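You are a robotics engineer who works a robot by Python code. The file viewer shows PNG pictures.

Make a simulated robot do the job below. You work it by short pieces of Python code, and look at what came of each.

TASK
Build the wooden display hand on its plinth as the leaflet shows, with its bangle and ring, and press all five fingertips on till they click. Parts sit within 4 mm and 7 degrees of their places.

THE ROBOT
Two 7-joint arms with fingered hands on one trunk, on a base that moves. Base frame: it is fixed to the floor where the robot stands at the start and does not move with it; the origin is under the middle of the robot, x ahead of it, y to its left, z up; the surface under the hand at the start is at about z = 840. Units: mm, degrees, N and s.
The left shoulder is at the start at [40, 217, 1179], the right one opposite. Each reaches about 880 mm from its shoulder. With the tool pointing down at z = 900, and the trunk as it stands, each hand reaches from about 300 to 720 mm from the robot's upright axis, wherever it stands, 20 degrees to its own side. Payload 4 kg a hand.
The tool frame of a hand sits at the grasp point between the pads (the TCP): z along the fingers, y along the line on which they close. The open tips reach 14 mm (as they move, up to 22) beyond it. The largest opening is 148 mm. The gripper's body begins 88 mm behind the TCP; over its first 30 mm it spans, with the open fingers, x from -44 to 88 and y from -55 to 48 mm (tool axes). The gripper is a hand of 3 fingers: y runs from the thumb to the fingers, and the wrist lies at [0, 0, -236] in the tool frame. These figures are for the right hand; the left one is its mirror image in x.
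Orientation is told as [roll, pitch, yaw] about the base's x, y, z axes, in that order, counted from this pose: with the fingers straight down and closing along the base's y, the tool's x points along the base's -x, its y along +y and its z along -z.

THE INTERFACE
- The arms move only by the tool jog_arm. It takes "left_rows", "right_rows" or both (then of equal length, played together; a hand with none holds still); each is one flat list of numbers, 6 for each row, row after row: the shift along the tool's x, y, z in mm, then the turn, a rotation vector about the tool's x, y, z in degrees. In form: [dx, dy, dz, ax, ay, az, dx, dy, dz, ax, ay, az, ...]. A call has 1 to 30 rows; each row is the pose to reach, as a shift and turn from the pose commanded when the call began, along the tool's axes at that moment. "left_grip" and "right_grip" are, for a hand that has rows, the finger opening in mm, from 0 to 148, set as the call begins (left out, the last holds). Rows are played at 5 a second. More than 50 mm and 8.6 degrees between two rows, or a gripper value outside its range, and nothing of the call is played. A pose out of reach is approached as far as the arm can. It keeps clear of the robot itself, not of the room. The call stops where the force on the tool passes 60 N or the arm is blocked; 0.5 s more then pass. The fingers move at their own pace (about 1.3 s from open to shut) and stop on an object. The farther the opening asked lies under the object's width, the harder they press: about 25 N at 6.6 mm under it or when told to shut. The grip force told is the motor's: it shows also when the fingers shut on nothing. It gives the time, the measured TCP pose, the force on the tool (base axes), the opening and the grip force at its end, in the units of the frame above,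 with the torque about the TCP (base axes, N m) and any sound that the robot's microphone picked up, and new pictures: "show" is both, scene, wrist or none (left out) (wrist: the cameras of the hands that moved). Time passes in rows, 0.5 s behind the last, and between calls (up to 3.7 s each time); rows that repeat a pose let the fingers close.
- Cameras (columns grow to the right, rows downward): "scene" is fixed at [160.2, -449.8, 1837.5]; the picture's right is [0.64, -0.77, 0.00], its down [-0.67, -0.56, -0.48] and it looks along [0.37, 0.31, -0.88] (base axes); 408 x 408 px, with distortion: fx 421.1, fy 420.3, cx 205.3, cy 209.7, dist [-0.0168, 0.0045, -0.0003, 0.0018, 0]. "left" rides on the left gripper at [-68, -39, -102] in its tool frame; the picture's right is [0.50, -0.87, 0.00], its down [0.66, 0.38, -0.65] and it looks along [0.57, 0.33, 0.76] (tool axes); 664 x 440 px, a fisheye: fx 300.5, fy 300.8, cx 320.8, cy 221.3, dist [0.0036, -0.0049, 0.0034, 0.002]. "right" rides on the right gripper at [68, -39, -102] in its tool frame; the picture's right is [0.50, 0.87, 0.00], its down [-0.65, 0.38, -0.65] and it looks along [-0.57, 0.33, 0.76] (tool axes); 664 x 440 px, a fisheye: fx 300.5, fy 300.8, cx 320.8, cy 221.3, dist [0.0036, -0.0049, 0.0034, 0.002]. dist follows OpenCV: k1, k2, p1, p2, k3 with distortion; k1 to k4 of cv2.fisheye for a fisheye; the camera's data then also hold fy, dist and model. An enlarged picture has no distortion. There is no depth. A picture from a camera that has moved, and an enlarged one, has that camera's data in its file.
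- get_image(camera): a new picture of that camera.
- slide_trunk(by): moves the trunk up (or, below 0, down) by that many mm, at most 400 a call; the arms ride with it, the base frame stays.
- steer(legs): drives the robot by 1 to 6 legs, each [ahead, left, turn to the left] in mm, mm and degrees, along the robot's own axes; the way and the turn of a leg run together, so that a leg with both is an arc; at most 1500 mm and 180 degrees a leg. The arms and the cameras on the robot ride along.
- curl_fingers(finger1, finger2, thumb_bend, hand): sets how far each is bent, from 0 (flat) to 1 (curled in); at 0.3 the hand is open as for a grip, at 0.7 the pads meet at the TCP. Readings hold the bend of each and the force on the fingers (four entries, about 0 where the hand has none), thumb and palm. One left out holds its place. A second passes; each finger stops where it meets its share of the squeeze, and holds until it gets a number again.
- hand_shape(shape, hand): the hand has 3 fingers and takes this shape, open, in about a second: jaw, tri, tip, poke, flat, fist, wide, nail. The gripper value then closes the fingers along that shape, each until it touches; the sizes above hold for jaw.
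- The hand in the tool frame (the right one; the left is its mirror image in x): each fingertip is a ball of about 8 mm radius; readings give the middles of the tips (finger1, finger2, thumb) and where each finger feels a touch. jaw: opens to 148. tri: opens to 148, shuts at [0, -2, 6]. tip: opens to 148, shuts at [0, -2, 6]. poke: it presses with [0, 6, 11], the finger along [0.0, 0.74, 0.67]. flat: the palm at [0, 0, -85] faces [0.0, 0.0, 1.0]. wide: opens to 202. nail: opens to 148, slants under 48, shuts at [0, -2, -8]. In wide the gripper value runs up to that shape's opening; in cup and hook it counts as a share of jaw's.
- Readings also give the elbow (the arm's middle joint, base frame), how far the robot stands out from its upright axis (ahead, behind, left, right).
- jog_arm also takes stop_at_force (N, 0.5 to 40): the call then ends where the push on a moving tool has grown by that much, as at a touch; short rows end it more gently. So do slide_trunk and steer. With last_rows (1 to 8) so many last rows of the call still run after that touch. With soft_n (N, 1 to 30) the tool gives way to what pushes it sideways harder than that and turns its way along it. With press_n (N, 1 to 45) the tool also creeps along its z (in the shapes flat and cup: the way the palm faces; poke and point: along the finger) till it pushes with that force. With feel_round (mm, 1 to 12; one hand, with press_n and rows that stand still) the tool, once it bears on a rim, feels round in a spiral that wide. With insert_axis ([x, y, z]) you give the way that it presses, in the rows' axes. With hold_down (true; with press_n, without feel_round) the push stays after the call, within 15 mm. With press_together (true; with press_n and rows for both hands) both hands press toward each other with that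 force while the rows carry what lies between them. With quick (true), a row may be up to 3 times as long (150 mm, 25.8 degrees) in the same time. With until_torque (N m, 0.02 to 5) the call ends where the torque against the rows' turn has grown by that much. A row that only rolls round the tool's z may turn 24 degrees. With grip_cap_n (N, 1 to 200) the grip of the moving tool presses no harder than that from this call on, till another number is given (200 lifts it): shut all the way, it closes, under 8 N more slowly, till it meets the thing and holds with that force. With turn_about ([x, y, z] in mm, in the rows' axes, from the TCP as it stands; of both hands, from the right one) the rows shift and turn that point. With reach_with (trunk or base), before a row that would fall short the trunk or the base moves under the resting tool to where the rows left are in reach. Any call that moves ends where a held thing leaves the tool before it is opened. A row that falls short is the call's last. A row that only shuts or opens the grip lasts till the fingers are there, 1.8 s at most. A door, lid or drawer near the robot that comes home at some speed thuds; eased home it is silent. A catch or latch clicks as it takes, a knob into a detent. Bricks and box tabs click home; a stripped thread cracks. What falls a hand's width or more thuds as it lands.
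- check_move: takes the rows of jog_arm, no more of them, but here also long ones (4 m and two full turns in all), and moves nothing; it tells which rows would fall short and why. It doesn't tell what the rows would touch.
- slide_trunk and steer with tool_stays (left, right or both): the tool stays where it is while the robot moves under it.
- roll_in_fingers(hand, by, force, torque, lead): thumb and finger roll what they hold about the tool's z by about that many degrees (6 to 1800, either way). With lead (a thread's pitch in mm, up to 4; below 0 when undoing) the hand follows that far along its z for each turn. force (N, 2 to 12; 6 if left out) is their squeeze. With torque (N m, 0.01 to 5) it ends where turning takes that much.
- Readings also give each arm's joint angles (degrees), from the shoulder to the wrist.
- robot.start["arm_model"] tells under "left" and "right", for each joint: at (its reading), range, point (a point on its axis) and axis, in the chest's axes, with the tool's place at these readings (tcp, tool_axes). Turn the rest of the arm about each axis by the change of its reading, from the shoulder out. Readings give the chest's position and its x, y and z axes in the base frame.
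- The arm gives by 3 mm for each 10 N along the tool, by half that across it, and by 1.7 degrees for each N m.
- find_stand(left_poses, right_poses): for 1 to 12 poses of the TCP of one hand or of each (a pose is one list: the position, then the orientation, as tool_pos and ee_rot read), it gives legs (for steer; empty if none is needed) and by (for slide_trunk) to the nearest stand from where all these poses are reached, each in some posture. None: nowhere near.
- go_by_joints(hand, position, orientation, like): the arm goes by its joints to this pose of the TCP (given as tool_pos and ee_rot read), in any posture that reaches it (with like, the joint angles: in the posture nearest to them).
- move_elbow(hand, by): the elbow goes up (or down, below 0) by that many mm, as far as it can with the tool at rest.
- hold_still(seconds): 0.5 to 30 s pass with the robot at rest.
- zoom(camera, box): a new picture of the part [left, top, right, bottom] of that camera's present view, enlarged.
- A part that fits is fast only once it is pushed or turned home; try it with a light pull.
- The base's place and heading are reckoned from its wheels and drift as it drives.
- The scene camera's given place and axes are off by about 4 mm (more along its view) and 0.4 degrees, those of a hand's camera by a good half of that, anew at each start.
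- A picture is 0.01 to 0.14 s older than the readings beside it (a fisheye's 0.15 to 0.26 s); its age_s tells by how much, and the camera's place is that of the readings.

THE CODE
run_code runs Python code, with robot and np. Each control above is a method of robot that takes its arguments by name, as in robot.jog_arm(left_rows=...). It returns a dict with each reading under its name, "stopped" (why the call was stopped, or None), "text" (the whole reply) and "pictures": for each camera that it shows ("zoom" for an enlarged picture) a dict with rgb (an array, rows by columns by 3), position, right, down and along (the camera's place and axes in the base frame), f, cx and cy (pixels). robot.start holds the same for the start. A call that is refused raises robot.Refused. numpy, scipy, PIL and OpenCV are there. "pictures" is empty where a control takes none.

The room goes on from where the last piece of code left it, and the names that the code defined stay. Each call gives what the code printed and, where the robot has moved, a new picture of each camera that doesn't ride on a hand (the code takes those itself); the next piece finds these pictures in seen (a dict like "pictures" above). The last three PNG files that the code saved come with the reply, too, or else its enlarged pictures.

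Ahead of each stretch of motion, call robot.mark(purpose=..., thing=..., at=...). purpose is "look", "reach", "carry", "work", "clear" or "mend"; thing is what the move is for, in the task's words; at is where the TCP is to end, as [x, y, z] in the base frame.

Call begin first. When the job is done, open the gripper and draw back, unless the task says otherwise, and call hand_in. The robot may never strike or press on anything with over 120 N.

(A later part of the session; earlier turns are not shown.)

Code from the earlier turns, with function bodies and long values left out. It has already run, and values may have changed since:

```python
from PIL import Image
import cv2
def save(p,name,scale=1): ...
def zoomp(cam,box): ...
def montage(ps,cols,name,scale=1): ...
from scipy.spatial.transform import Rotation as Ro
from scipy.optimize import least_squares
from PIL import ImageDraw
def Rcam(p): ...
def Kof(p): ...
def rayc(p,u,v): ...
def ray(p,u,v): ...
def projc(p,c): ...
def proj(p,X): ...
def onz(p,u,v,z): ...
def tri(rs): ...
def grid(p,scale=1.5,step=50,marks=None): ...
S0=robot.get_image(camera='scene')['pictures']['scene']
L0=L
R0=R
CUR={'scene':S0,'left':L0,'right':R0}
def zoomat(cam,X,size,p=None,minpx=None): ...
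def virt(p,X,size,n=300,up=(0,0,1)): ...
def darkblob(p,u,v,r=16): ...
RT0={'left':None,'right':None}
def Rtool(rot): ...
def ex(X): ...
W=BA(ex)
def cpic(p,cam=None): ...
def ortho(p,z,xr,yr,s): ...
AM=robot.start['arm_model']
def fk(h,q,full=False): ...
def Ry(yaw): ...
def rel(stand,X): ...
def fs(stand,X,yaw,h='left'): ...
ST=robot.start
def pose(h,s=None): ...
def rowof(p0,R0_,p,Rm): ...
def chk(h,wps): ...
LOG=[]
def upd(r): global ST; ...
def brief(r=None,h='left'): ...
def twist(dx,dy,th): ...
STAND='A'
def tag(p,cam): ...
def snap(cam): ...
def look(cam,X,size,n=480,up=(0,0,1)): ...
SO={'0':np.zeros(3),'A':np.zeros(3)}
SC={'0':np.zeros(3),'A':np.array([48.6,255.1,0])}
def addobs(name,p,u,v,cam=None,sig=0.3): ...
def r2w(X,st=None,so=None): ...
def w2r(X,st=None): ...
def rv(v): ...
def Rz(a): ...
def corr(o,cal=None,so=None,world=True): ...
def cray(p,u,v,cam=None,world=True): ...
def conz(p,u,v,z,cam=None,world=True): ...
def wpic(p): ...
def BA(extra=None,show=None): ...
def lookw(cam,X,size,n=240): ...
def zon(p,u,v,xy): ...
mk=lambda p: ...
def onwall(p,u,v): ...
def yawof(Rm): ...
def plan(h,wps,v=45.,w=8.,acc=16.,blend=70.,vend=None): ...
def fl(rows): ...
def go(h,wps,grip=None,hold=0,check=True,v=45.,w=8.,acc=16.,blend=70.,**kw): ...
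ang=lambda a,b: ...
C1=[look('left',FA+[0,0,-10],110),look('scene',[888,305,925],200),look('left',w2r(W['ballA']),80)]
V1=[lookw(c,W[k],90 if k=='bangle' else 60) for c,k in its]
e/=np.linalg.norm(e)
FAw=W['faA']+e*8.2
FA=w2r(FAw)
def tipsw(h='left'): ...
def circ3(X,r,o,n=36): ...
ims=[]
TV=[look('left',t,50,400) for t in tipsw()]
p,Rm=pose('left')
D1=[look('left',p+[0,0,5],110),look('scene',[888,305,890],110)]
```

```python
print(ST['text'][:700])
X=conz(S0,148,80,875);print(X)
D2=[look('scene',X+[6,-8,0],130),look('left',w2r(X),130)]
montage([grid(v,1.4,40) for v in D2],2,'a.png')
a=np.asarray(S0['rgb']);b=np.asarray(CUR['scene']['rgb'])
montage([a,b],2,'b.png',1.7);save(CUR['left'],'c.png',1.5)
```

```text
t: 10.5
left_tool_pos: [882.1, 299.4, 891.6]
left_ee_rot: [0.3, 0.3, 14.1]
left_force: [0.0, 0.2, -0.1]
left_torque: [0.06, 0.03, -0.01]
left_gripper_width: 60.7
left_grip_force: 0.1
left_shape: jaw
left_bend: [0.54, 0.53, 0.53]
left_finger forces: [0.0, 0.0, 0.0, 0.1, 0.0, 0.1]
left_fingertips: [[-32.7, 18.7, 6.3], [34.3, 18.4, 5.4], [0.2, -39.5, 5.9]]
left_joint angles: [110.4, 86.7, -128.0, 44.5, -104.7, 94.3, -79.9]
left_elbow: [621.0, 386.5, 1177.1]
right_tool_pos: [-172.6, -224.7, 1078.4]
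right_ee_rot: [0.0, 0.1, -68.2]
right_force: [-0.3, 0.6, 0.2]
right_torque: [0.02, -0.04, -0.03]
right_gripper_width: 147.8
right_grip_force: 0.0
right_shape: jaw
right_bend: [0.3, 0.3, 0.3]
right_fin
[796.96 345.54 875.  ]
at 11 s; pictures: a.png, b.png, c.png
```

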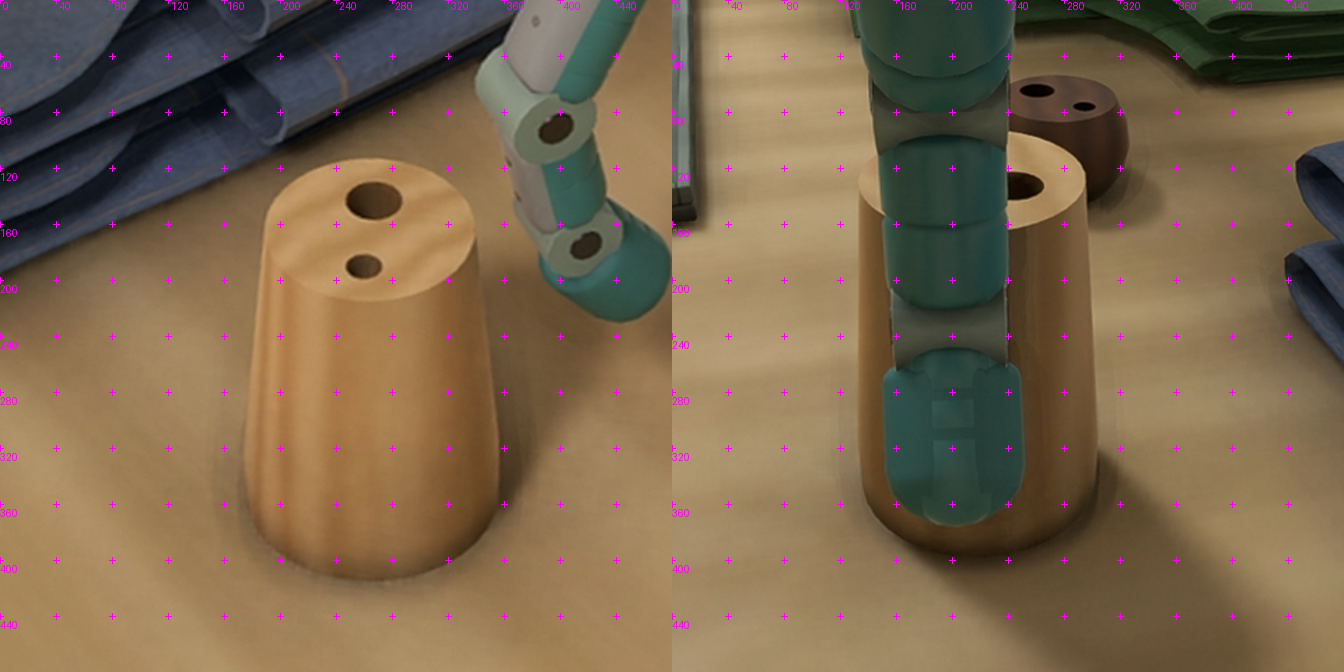

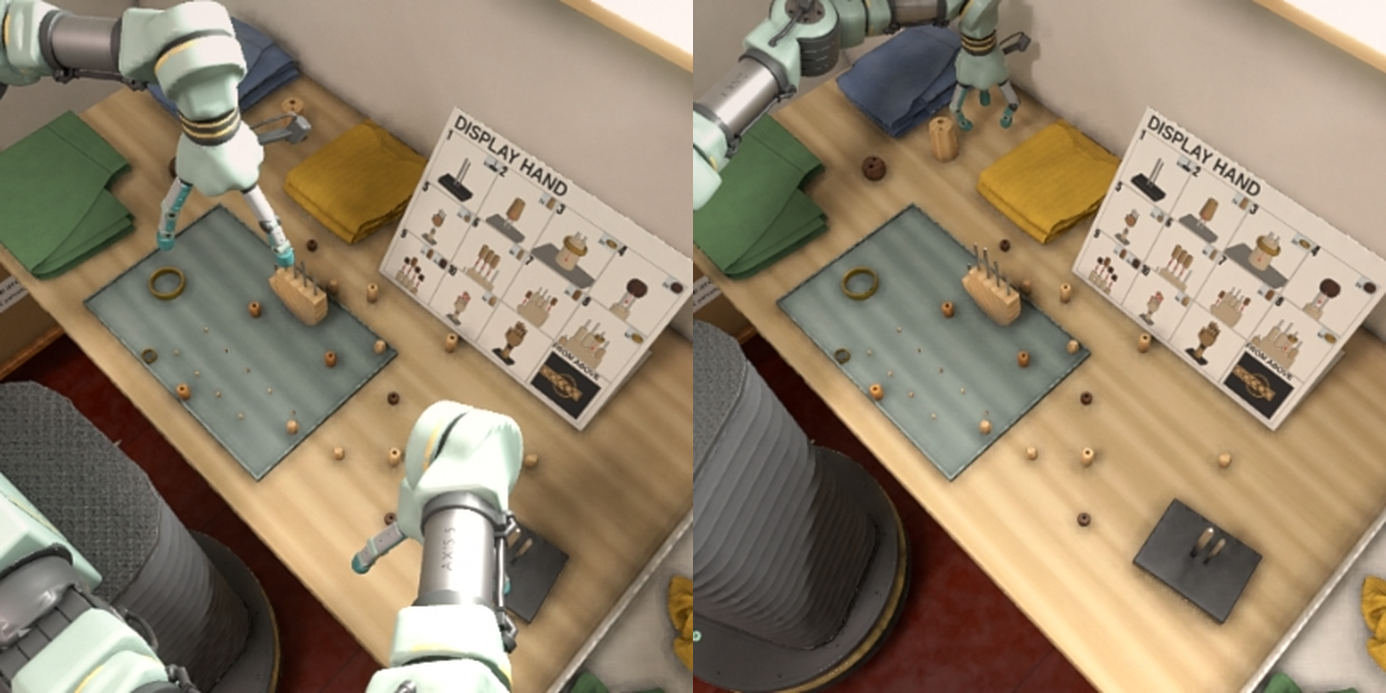

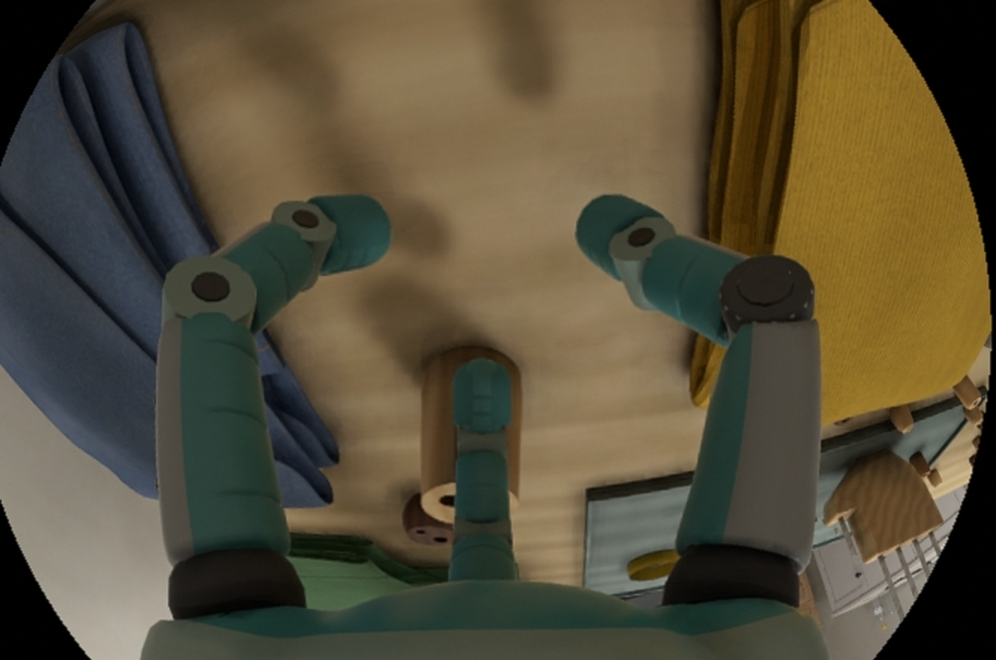

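```python
a=conz(D2[0],*darkblob(D2[0],267,143,32),912.4);b=conz(D2[0],*darkblob(D2[0],260,190,22),912.4);print(a,b,ang(a,b))
e=(b-a)/np.linalg.norm(b-a);FA2=w2r(a+8.2*e)+[4,1,0];print(FA2)
robot.mark(purpose='reach',thing='forearm of the display hand (it has shifted)',at=[float(FA2[0]),float(FA2[1]),892.])
go('left',[([880,300,965],14),([FA2[0]+10,FA2[1]-3,965],14),([FA2[0],FA2[1],945],14)],grip=66,v=30,acc=14,blend=35)
snap('left');snap('scene')
D3=[look('left',FA2,90),look('scene',r2w(FA2)+[6,-8,0],130)]
montage([grid(v,1.4,40) for v in D3],2,'a.png')
```

```text
[793.44 345.61 912.4 ] [780.29 332.52 912.4 ] -135.13030512599966
[793.91 329.33 912.4 ]
t 13.2 stop None pos [794.5, 330.8, 942.3] rot [-0.1, 0.0, 14.0] F [-0.7, 0.0, -0.5] T [-0.01, 0.01, 0.02] w 64.8 gf 0.1 q [116.4, 107.7, -104.1, 81.6, -142.5, 123.8, -76.7] elb [569.9, 493.8, 1138.4] {}
   rows 7 err [ 0.59  1.47 -2.7 ]
at 13 s; pictures: scene, a.png
```

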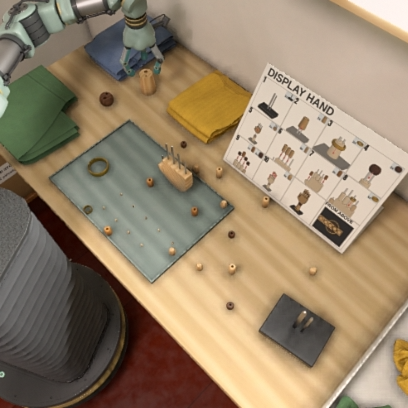

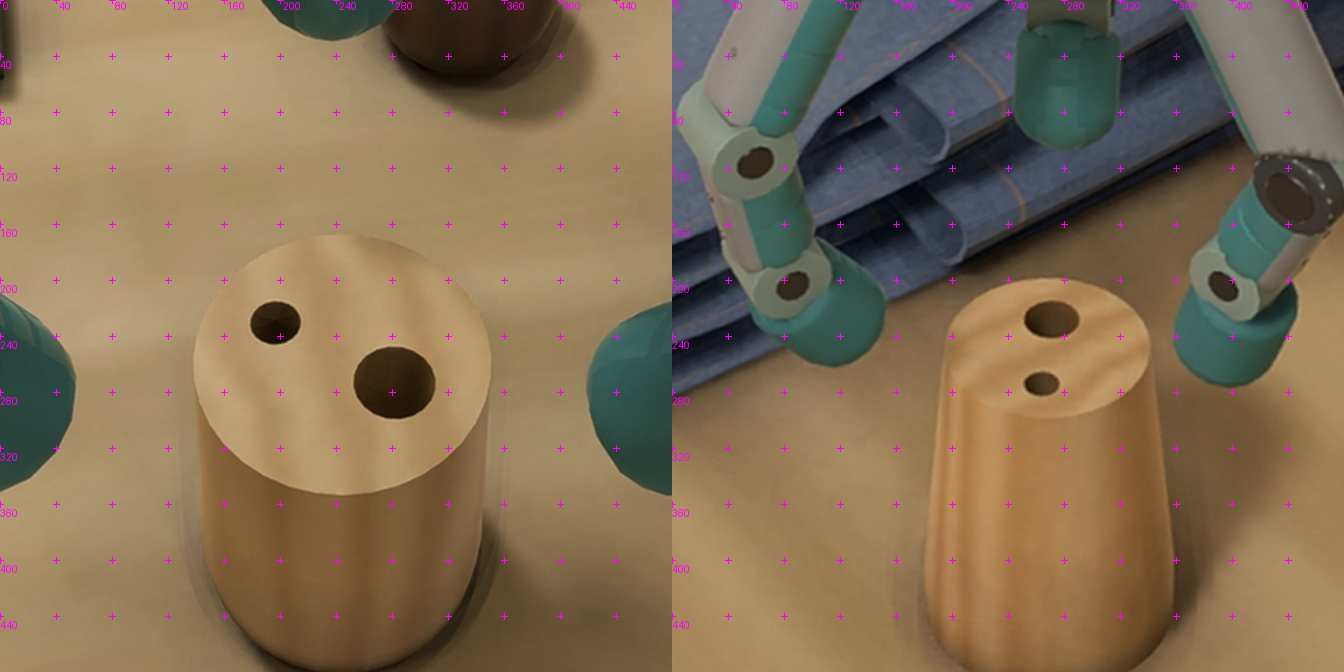

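```python
hA=darkblob(D3[0],282,273,45);hB=darkblob(D3[0],196.5,230.5,30)
for z in (910,912,914):
    a=onz(D3[0],*hA,z);b=onz(D3[0],*hB,z);c=onz(D3[0],244.5,259,z);print(z,a,b,np.linalg.norm(a-b),ang(a,b),c,np.linalg.norm(onz(D3[0],138.6,259,z)-onz(D3[0],350.7,259,z)))
c=onz(D3[0],244.5,259,912.5)
lat=Rz(14-30)@[0,1,0];c=c-0.9*lat
go('left',[([c[0],c[1],920],14),([c[0],c[1],892],14)],grip=58,v=22,acc=10,blend=15,hold=1)
snap('left');p,Rm=pose('left')
D4=look('left',p+[0,0,0],100);save({'rgb':grid(D4,1.6,40)},'a.png');print(ST['left_fingertips'])
```

```text
910 [801.68 335.21 910.  ] [788.28 322.32 910.  ] 18.595189672553776 -136.12636505967632 [796.91 329.45 910.  ] 39.93338460216448
912 [802.67 334.8  912.  ] [789.47 322.11 912.  ] 18.317856493246456 -136.12636505967626 [797.97 329.13 912.  ] 39.33780839631564
914 [803.66 334.4  914.  ] [790.66 321.89 914.  ] 18.04052331393922 -136.1263650596764 [799.03 328.81 914.  ] 38.74223219046679
t 14.7 stop None pos [797.4, 326.8, 892.2] rot [-0.1, 0.0, 13.9] F [-0.8, 0.4, 0.5] T [0.03, 0.01, -0.01] w 57.6 gf 0.1 q [120.6, 108.0, -115.7, 79.5, -136.0, 112.0, -70.8] elb [569.0, 491.5, 1123.9] {}
   rows 5 err [-0.59 -1.38  0.2 ]
[[-31.8, 17.5, 6.2], [32.1, 18.4, 5.6], [-0.1, -37.1, 5.6]]
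at 15 s; pictures: scene, a.png
```

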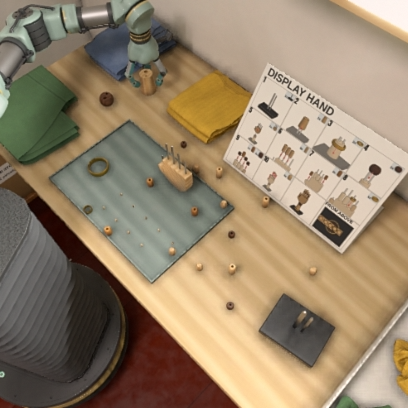

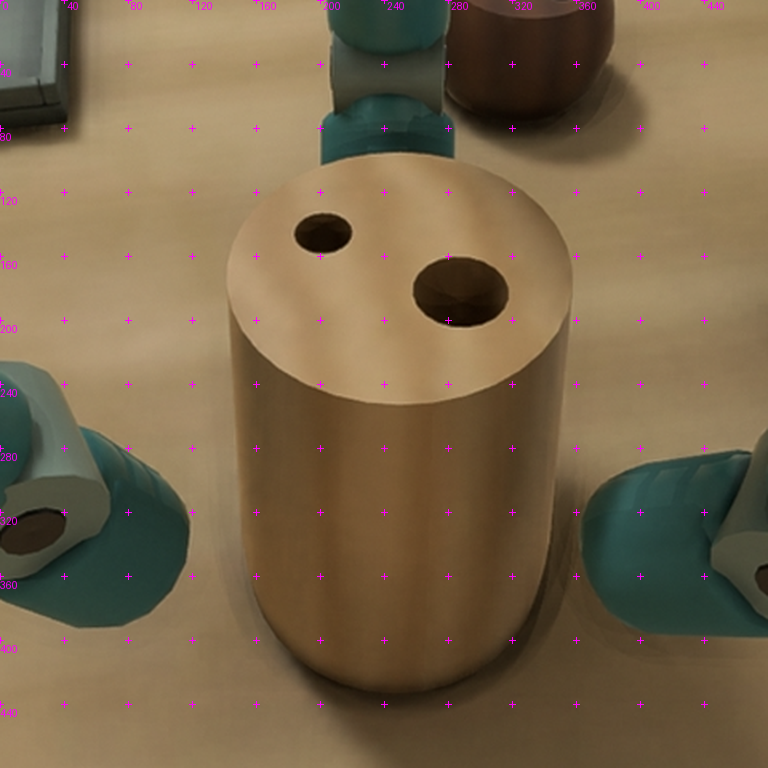

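```python
hA=darkblob(D4,288,182,45);hB=darkblob(D4,202,146,30)
for z in (908,910,912):
    a=onz(D4,*hA,z);b=onz(D4,*hB,z);c=onz(D4,250,168,z);print(z,a,b,np.linalg.norm(a-b),ang(a,b),a+8.2*(b-a)/np.linalg.norm(b-a)-p,np.linalg.norm(onz(D4,142,173,z)-onz(D4,358,173,z)))
a=onz(D4,*hA,910);b=onz(D4,*hB,910);c=a+8.2*(b-a)/np.linalg.norm(b-a)-0.8*lat
go('left',[([c[0],c[1],892],14)],grip=0,grip_cap_n=15,hold=4)
print(ST['left_fingertips'],ST['left_finger forces'],[ (k,v) for k,v in ST.items() if 'touch' in k])
snap('left');p,Rm=pose('left')
D5=look('left',p+[0,0,0],100);save({'rgb':grid(D5,1.6,40)},'a.png')
```

```text
908 [798.26 336.   908.  ] [784.25 322.6  908.  ] 19.39422305043105 -136.2808402498236 [-5.06  3.53 15.8 ] 41.46035868920796
910 [799.98 335.31 910.  ] [786.28 322.21 910.  ] 18.947865788050642 -136.2808402498239 [-3.35  2.84 17.8 ] 40.50615020384063
912 [801.69 334.62 912.  ] [788.31 321.83 912.  ] 18.50150852567011 -136.28084024982363 [-1.64  2.15 19.8 ] 39.55194171847336
t 16.1 stop None pos [795.1, 331.0, 893.5] rot [-0.1, 0.0, 13.9] F [0.4, -0.2, 1.4] T [0.01, 0.0, 0.04] w 39.0 gf 10.1 q [120.0, 108.7, -114.9, 80.6, -136.4, 112.3, -70.7] elb [568.2, 496.5, 1124.8] {}
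   rows 5 err [1.27 2.13 1.5 ]
[[-23.8, 14.8, 4.6], [24.0, 13.9, 5.5], [-0.2, -25.9, 5.7]] [10.6, 10.6, 0.1, 0.0, 11.5, 0.0] [('left_touch', [[-19.6, 12.6, 5.6], [19.7, 11.0, 6.3], [1.3, -21.0, 6.5]])]
at 16 s; pictures: scene, a.png
```

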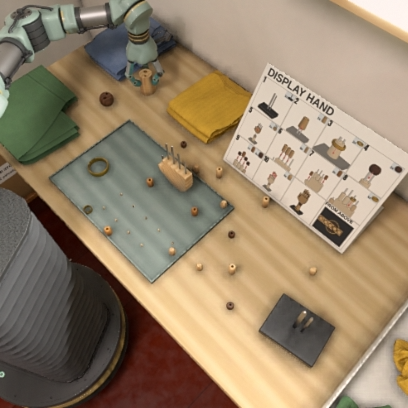

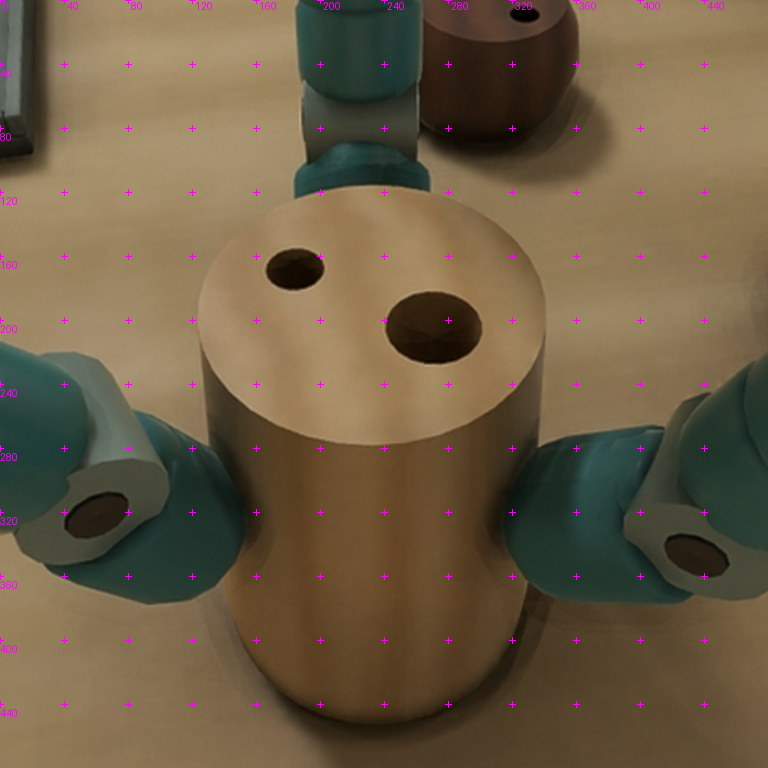

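```python
r=robot.get_image(camera='left');print(r['text'][:500],list(r.keys()))
CP=np.array([-68,-39,-102.]);
RC=RT0['left'].T@Rcam(L0);print(RC, RT0['left'].T@(L0['position']-robot.start['left_tool_pos']))
def toolof(p):
    Rt=Rcam(p)@RC.T;return p['position']-Rt@CP,Rt
def eul(Rm): return Ro.from_matrix(Rm@np.diag([-1.,1,-1])).as_euler('xyz',degrees=True)
t,Rt=toolof(r['pictures']['left']);print(t,eul(Rt),ST['left_tool_pos'],ST['left_ee_rot'])
for v in (C1[0],D1[0],D3[0],D4,D5):print(v['Rt'].T@(v['position']-v['tcp']))
```

```text
taken ['stopped', 'text', 'taken', 'pictures']
[[ 0.5   0.66  0.57]
 [-0.87  0.38  0.33]
 [ 0.   -0.65  0.76]] [ -66.92  -38.2  -103.02]
[794.29 328.66 892.5 ] [-0.25  0.14 13.87] [795.1, 331.0, 893.5] [-0.1, 0.0, 13.9]
[ -66.02  -38.75 -103.33]
[ -66.7   -39.24 -102.46]
[ -65.8   -40.08 -101.73]
[ -68.    -38.44 -102.63]
[ -66.89  -40.84 -100.93]
at 16 s; pictures: none, as the robot has not moved
```

```python
print(r['taken'])
r=upd(robot.hold_still(seconds=0.5));brief(r);print(r['left_fingertips'],r['left_touch'],r['chest position'])
pp=robot.get_image(camera='left')['pictures']['left'];t,Rt=toolof(pp);print(t,eul(Rt))
for l in LOG:print(l['t'],l['right_tool_pos'],l['right_ee_rot'],l['right_joint angles'],l['chest position'],l['robot x, y, heading'])
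```

```text
t 16.6 stop None pos [795.0, 331.2, 893.5] rot [-0.1, 0.1, 13.9] F [-0.2, -0.8, 0.9] T [-0.02, 0.03, 0.0] w 39.0 gf 10.8 q [120.0, 108.7, -114.9, 80.6, -136.3, 112.3, -70.7] elb [568.2, 496.5, 1124.8] {}
[[-23.8, 14.8, 4.6], [24.0, 13.9, 5.5], [-0.2, -25.9, 5.7]] [[-18.9, 13.0, 6.0], [20.1, 11.1, 6.5], [1.1, -21.2, 6.7]] [49.7, 252.3, 1181.0]
[794.25 328.8  892.62] [-0.26  0.17 13.9 ]
3.4 [-174.7, -227.1, 1078.3] [0.2, 0.1, -68.4] [-12.0, 131.0, 8.5, 118.9, -78.2, 78.8, 97.0] [48.4, 248.9, 1178.7] [48.6, 255.1, -68.2]
9.0 [-172.7, -224.7, 1078.4] [0.1, 0.1, -68.2] [-12.3, 131.0, 8.6, 118.6, -78.1, 78.8, 96.8] [49.5, 253.1, 1177.6] [48.5, 255.1, -68.1]
10.5 [-172.6, -224.7, 1078.4] [0.0, 0.1, -68.2] [-12.3, 131.0, 8.6, 118.6, -78.1, 78.8, 96.8] [49.6, 253.0, 1177.6] [48.5, 255.1, -68.1]
13.2 [-172.6, -224.7, 1078.4] [0.1, 0.1, -68.2] [-12.7, 131.0, 8.7, 118.7, -78.3, 78.4, 97.1] [49.7, 252.4, 1181.0] [48.5, 255.1, -68.1]
14.7 [-173.1, -224.6, 1078.4] [0.1, 0.1, -68.2] [-12.7, 130.9, 8.6, 118.7, -78.3, 78.4, 97.1] [49.5, 252.4, 1181.0] [48.5, 255.1, -68.1]
16.1 [-172.7, -224.8, 1078.4] [0.0, 0.1, -68.2] [-12.7, 131.0, 8.7, 118.7, -78.3, 78.4, 97.1] [49.7, 252.3, 1181.0] [48.5, 255.1, -68.1]
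16.6 [-172.7, -224.7, 1078.4] [0.1, 0.1, -68.2] [-12.7, 131.0, 8.6, 118.7, -78.3, 78.4, 97.1] [49.7, 252.3, 1181.0] [48.5, 255.1, -68.1]
at 17 s; pictures: scene
```

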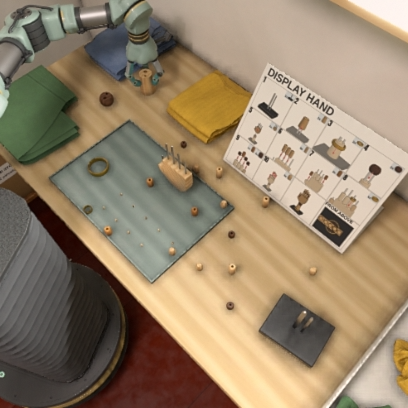

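```python
print(np.degrees(np.arccos(-L0['along'][2])),np.degrees(np.arccos(-R0['along'][2])),L0['right'].round(4).tolist(),R0['right'].round(4).tolist())
tl=np.radians((np.degrees(np.arccos(-L0['along'][2]))+np.degrees(np.arccos(-R0['along'][2])))/2)
b=np.radians(30);al=np.array([np.cos(b)*np.sin(tl),np.sin(b)*np.sin(tl),np.cos(tl)]);ri=np.array([np.sin(b),-np.cos(b),0])
RCs={'left':np.stack([ri,np.cross(al,ri),al],1)};al2=al*[-1,1,1];ri2=ri*[1,-1,1];RCs['right']=np.stack([ri2,np.cross(al2,ri2),al2],1)
CPs={'left':np.array([-67.9,-39.2,-102.]),'right':np.array([67.9,-39.2,-102.])}
def toolof(p,h='left'):
    Rt=Rcam(p)@RCs[h].T;return p['position']-Rt@CPs[h],Rt
def tag(p,cam):
    p['cam']=cam;p['stand']=STAND if cam!='scene' else '0'
    if cam!='scene': p['tcp'],p['Rt']=toolof(p,cam)
    return p
def pose(h,s=None):
    if s is None and CUR[h].get('t')!=ST['t']: snap(h)
    return CUR[h]['tcp'].copy(),CUR[h]['Rt'].copy()
def snap(cam):
    r=robot.get_image(camera=cam);CUR[cam]=tag(r['pictures'][cam],cam);CUR[cam]['t']=ST['t'];return CUR[cam]
def go(h,wps,grip=None,hold=0,check=True,v=45.,w=8.,acc=16.,blend=70.,quiet=False,**kw):
    rows=plan(h,wps,v,w,acc,blend)
    if hold: rows=np.r_[rows,np.repeat(rows[-1:],hold,0)]
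    assert len(rows)<=30,len(rows)
    if check:
        t=robot.check_move(**{h+'_rows':fl(rows)})['text']
        assert t.startswith('every row'),t
    if grip is not None: kw[h+'_grip']=float(grip)
    r=upd(robot.jog_arm(**{h+'_rows':fl(rows)},**kw));p,Rm=pose(h)
    print('t',r['t'],'stop',r['stopped'],'rows',len(rows),'tcp',p,eul(Rm),'err',p-wps[-1][0],'F',r[h+'_force'],'w',r[h+'_gripper_width'],'gf',r[h+'_grip_force'],'q',r[h+'_joint angles'],extra(r));return r
KNOWN=set(ST.keys())|{'left_touch','right_touch','text','pictures','stopped'}
def extra(r): return {k:v for k,v in r.items() if k not in KNOWN}
pr=snap('right');print('cabinet foot',conz(pr,90,120,0),conz(pr,0,215,0),'door/wall foot',conz(pr,195,277,0),conz(pr,100,180,0))
snap('left');print(pose('left')[0],eul(pose('left')[1]))
D5=look('left',pose('left')[0],100)
robot.mark(purpose='carry',thing='forearm onto the plinth rods',at=[460.,-456.,912.])
p,Rm=pose('left')
go('left',[(p+[0,0,70],14),([690,190,1105],24),([400,-170,1105],44.7)],blend=90)
```

```text
40.878421617293796 40.782026002112374 [-0.4993, -0.8664, -0.0016] [-0.5, 0.866, 0.0024]
cabinet foot [ -625.79 -1303.11     0.  ] [-1093.25 -2889.67     0.  ] door/wall foot [  477.04 -1772.47     0.  ] [ -397.31 -1592.87     0.  ]
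[794.42 329.18 892.56] [-0.16  0.06 13.95]
Traceback (most recent call last):
  File "code30", line 35, in <module>
    go('left',[(p+[0,0,70],14),([690,190,1105],24),([400,-170,1105],44.7)],blend=90)
    ~~^^^^^^^^^^^^^^^^^^^^^^^^^^^^^^^^^^^^^^^^^^^^^^^^^^^^^^^^^^^^^^^^^^^^^^^^^^^^^^
  File "code30", line 24, in go
    assert t.startswith('every row'),t
           ~~~~~~~~~~~~^^^^^^^^^^^^^
AssertionError: left hand would fall short: row 19 (row 19: joint 1, 2 at its end (1 is at the shoulder); short by 15.0 mm and 1.0 degrees; another posture of the arm reaches the last pose; with reach_with the robot looks for a place from which the rows are in reach)
left fingertips at the last pose, as now bent (base frame): [[408.0, -144.0, 1097.0], [374.0, -178.0, 1097.0], [419.0, -190.0, 1096.0]]
at 17 s; pictures: scene, 234_zoom.png
```

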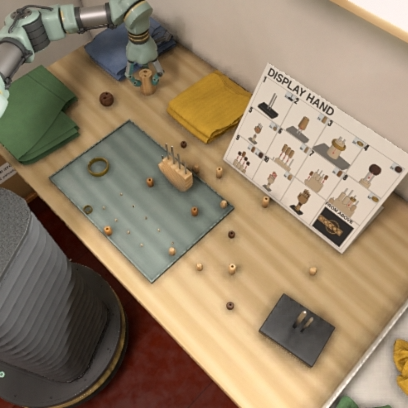

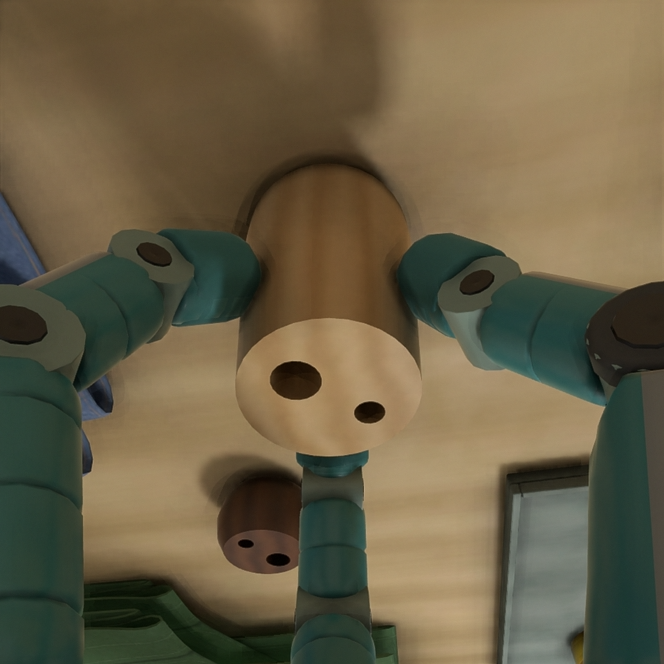

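```python
def chest(s=None):
    s=s or ST;return np.array(s['chest position']),np.array(s['chest axes']).T
def ikall(h,X,Rm,ch=None,seed=None,n=60):
    c,Cm=ch or chest();Xc=Cm.T@(np.array(X,float)-c);Rc=Cm.T@Rm;rg=np.array(AM[h]['range']);out=[]
    rs=np.random.RandomState(0)
    for i in range(n):
        q0=rs.uniform(rg[:,0],rg[:,1]) if seed is None else np.clip(seed+rs.randn(7)*25*(i>0),rg[:,0]+1,rg[:,1]-1)
        def f(q):
            p,Rr=fk(h,q);return np.r_[p-Xc,200*Ro.from_matrix(Rc.T@Rr).as_rotvec()]
        s=least_squares(f,q0,bounds=(rg[:,0],rg[:,1]),max_nfev=40)
        if s.cost<.1: out.append((s.x,Cm@fk(h,s.x,True)[2][3]+c))
    return out
q=np.array(ST['left_joint angles']);c,Cm=chest();print(Cm@fk('left',q)[0]+c,pose('left')[0])
def tryp(wps,**k):
    rows=plan('left',wps,**k);return len(rows),robot.check_move(left_rows=fl(rows[:30]))['text'].split('\n')[0][:150]
p,Rm=pose('left')
for name,w in {'a':[(p+[0,0,70],14),([790,120,1110],24),([400,-170,1105],44.7)],
 'b':[(p+[0,0,120],14),([740,200,1130],24),([400,-170,1105],44.7)],
 'c':[(p+[0,0,70],14),([800,200,1080],20),([650,-30,1110],30),([400,-170,1105],44.7)],
 'd':[(p+[0,0,70],14),([690,190,1105],24),([500,-60,1105],44.7)],
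 'e':[(p+[0,0,70],14),([800,250,1080],14),([700,50,1130],20),([400,-170,1105],44.7)]}.items():print(name,tryp(w,blend=90))
for s,e in sorted(ikall('left',[400,-170,1105],Ry(44.7),n=25),key=lambda a:a[0][0]):print(s.round(0),e.round(0))
```

```text
[794.19 332.6  893.49] [794.42 329.18 892.56]
a (20, 'every row is in reach')
b (20, 'left hand would fall short: row 20 (row 20: joint 1, 2 at its end (1 is at the shoulder); short by 16.0 mm and 0.0 degrees; another posture of the arm')
c (20, 'every row is in reach')
d (16, 'every row is in reach')
e (20, 'left hand would fall short: row 20 (row 20: joint 1, 2 at its end (1 is at the shoulder); short by 16.0 mm and 1.0 degrees; another posture of the arm')
[ 104.   31.  -84.   86. -126.  132.   33.] [ 533.   64. 1266.]
[ 113.   31.  -98.   86.  149. -117.  -62.] [ 528.   76. 1305.]
[ 113.   31.  -99.   86.  149. -117.  -63.] [ 527.   76. 1307.]
at 17 s; pictures: scene
```

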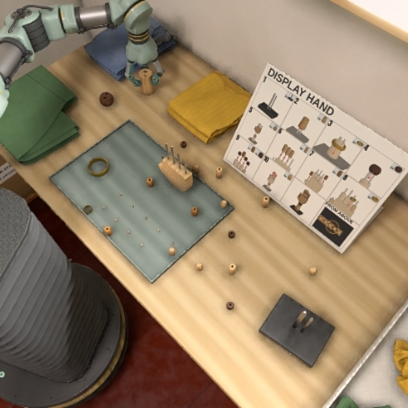

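```python
cands={'f':[(p+[0,0,70],14),([790,150,1050],22),([640,20,1092],32),([400,-170,1092],44.7)],
'g':[(p+[0,0,60],14),([800,170,1020],22),([640,20,1092],32),([400,-170,1092],44.7)],
'h':[(p+[0,0,60],14),([770,170,1040],22),([630,30,1092],32),([400,-170,1092],44.7)],
'i':[(p+[0,0,60],14),([730,170,1080],22),([400,-170,1092],44.7)]}
for k,w in cands.items():print(k,tryp(w,blend=90),tryp(w+[([300,-270,1130],60)],blend=90))
```

```text
f (19, 'every row is in reach') (23, 'every row is in reach')
g (19, 'every row is in reach') (22, 'every row is in reach')
h (19, 'every row is in reach') (22, 'every row is in reach')
i (19, 'every row is in reach') (22, 'every row is in reach')
at 17 s; pictures: scene
```

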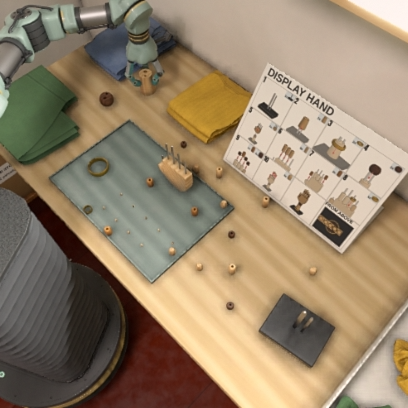

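```python
go('left',cands['h'],blend=90);print(ST['left_elbow'],ST['left_fingertips'])
p,Rm=pose('left')
D6=look('left',p,100)
montage([grid(D5,1.4,40),grid(D6,1.4,40)],2,'a.png')
```

```text
t 21.8 stop None rows 19 tcp [ 399.89 -172.02 1091.17] [ 0.37 -0.33 44.63] err [-0.11 -2.02 -0.83] F [0.6, 0.3, -1.6] w 39.4 gf 14.2 q [100.4, 31.4, -78.5, 88.2, -132.7, 136.7, 30.4] {"left joints allow a turn about the tool's z of": [210.0, -160.0]}
[538.1, 59.7, 1246.3] [[-23.4, 13.8, 5.6], [24.0, 13.9, 5.5], [0.1, -24.8, 4.9]]
at 22 s; pictures: scene, a.png
```

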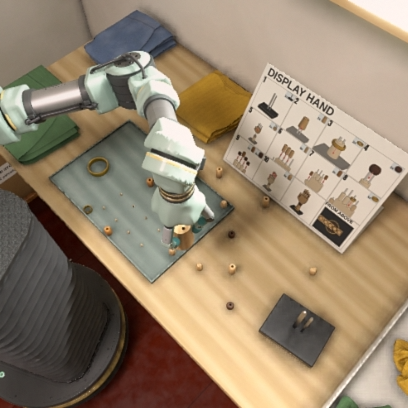

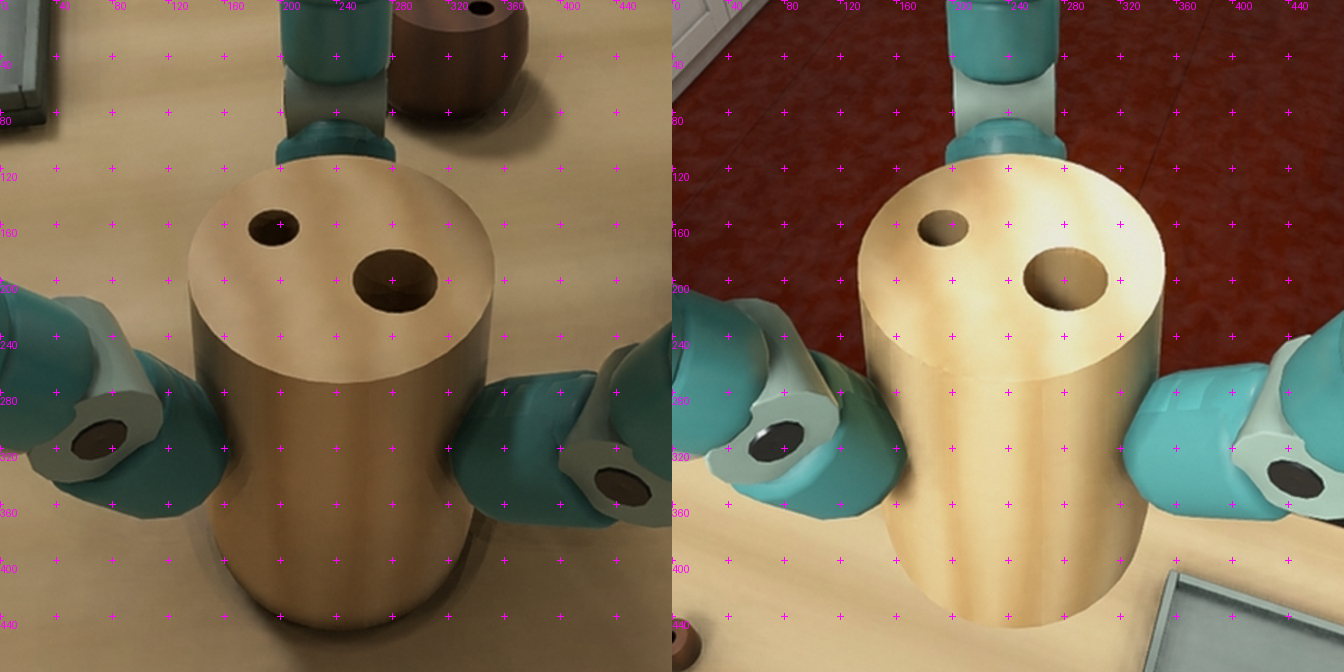

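```python
def findhole(v,u0,v0,rpx,search=None):
    g=cv2.GaussianBlur(np.asarray(v['rgb']).astype(np.float32)[...,0],(0,0),rpx*.4)
    s=search or rpx*1.2;yy,xx=np.mgrid[:g.shape[0],:g.shape[1]]
    g[(xx-u0)**2+(yy-v0)**2>s*s]=1e9;y,x=np.unravel_index(np.argmin(g),g.shape)
    u,w=darkblob(v,x,y,rpx*1.45);return darkblob(v,u,w,rpx*1.45)
def survey(cam,keys,name='a.png',size=40,n=200):
    out=[];ims=[]
    for k in keys:
        v=look(cam,w2r(W[k]),size,n)
        if v is None: continue
        u=proj(wpic(v),W[k]);m=[u]
        if k[:3] in('lon','med','dar'): u=findhole(v,*u,3.1*n/size);m=[u]
        out.append((k,v,u));g=Image.fromarray(grid(v,1,40,m));ImageDraw.Draw(g).text((60,n-14),k,fill=(255,255,0));ims.append(np.array(g))
    montage(ims,6,name);return {k:(v,u) for k,v,u in out}
SV=survey('left',['dark3','long3','cap4','cap3','med3','rodA','rodB','dark2','med2'])
tw=twist(*(Rz(68.1)@[5-48.5,-95-255.1,0])[:2],17.4);print(tw)
r=upd(robot.steer(legs=[tw]));brief(r);print(r['robot x, y, heading'])
```

```text
[280.2782801240111, -216.48863072245533, 17.4]
t 24.6 stop None pos [469.6, -396.5, 1090.2] rot [0.5, -0.4, 62.3] F [-0.2, -0.8, -0.4] T [0.02, -0.01, -0.01] w 39.5 gf 14.8 q [100.3, 31.4, -78.5, 88.1, -132.7, 136.7, 30.3] elb [525.4, -129.3, 1245.1] {}
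[6.5, -96.3, -50.7]
at 25 s; pictures: scene, a.png
```

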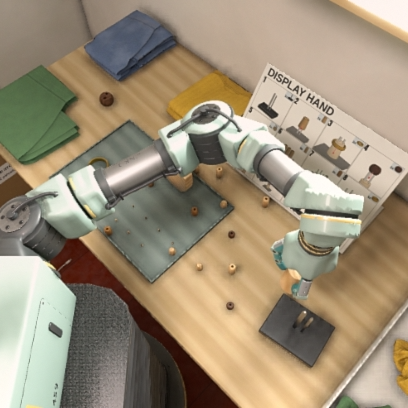

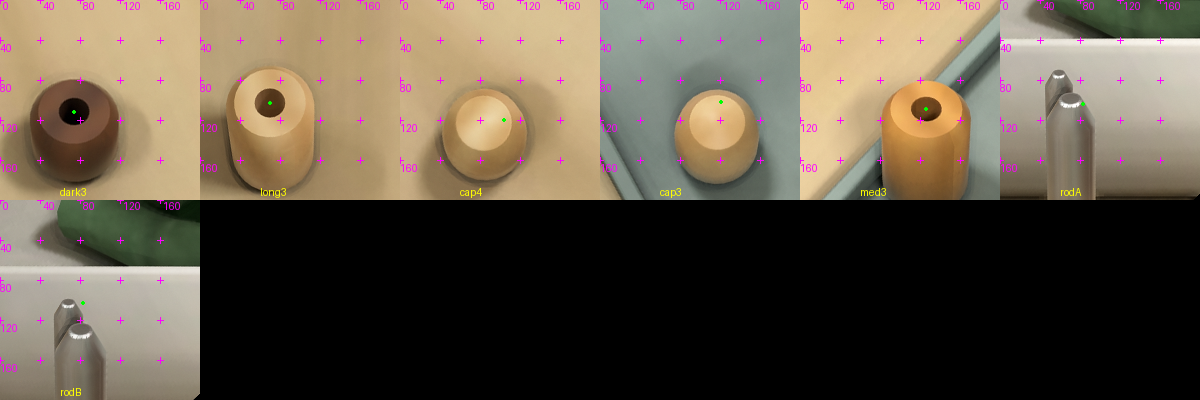

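```python
for k in ['dark3','long3','med3']:addobs(k,SV[k][0],*SV[k][1],sig=.2)
addobs('cap4',SV['cap4'][0],83.5,123,sig=.25);addobs('cap3',SV['cap3'][0],117,122.5,sig=.25);addobs('rodA',SV['rodA'][0],70,98.5,sig=.25);addobs('rodB',SV['rodB'][0],68,102.5,sig=.25)
STAND='B';SC['B']=np.array([6.5,-96.3,0]);SO['B']=np.array([4.5,-1,0.7])
a=snap('left');print(a['tcp'],eul(a['Rt']),a['age_s'])
r=upd(robot.hold_still(seconds=1.0));a=snap('left');print(a['tcp'],eul(a['Rt']),r['chest position']);snap('right');snap('scene')
SV=survey('left',['dark3','rodA','rodB','cap5','long3'],'a.png',60,240)
SVr=survey('right',['dark3','rodA','rodB','cap5','long3','med3','p0_2','cap4'],'b.png',60,240)
montage([CUR['left'],CUR['right']],2,'c.png')
```

```text
[ 468.09 -395.29 1090.98] [ 0.44 -0.36 62.23] 0.219
[ 469.08 -393.37 1091.17] [ 0.34 -0.22 62.3 ] [8.2, -98.2, 1176.6]
at 26 s; pictures: scene, a.png, b.png, c.png
```

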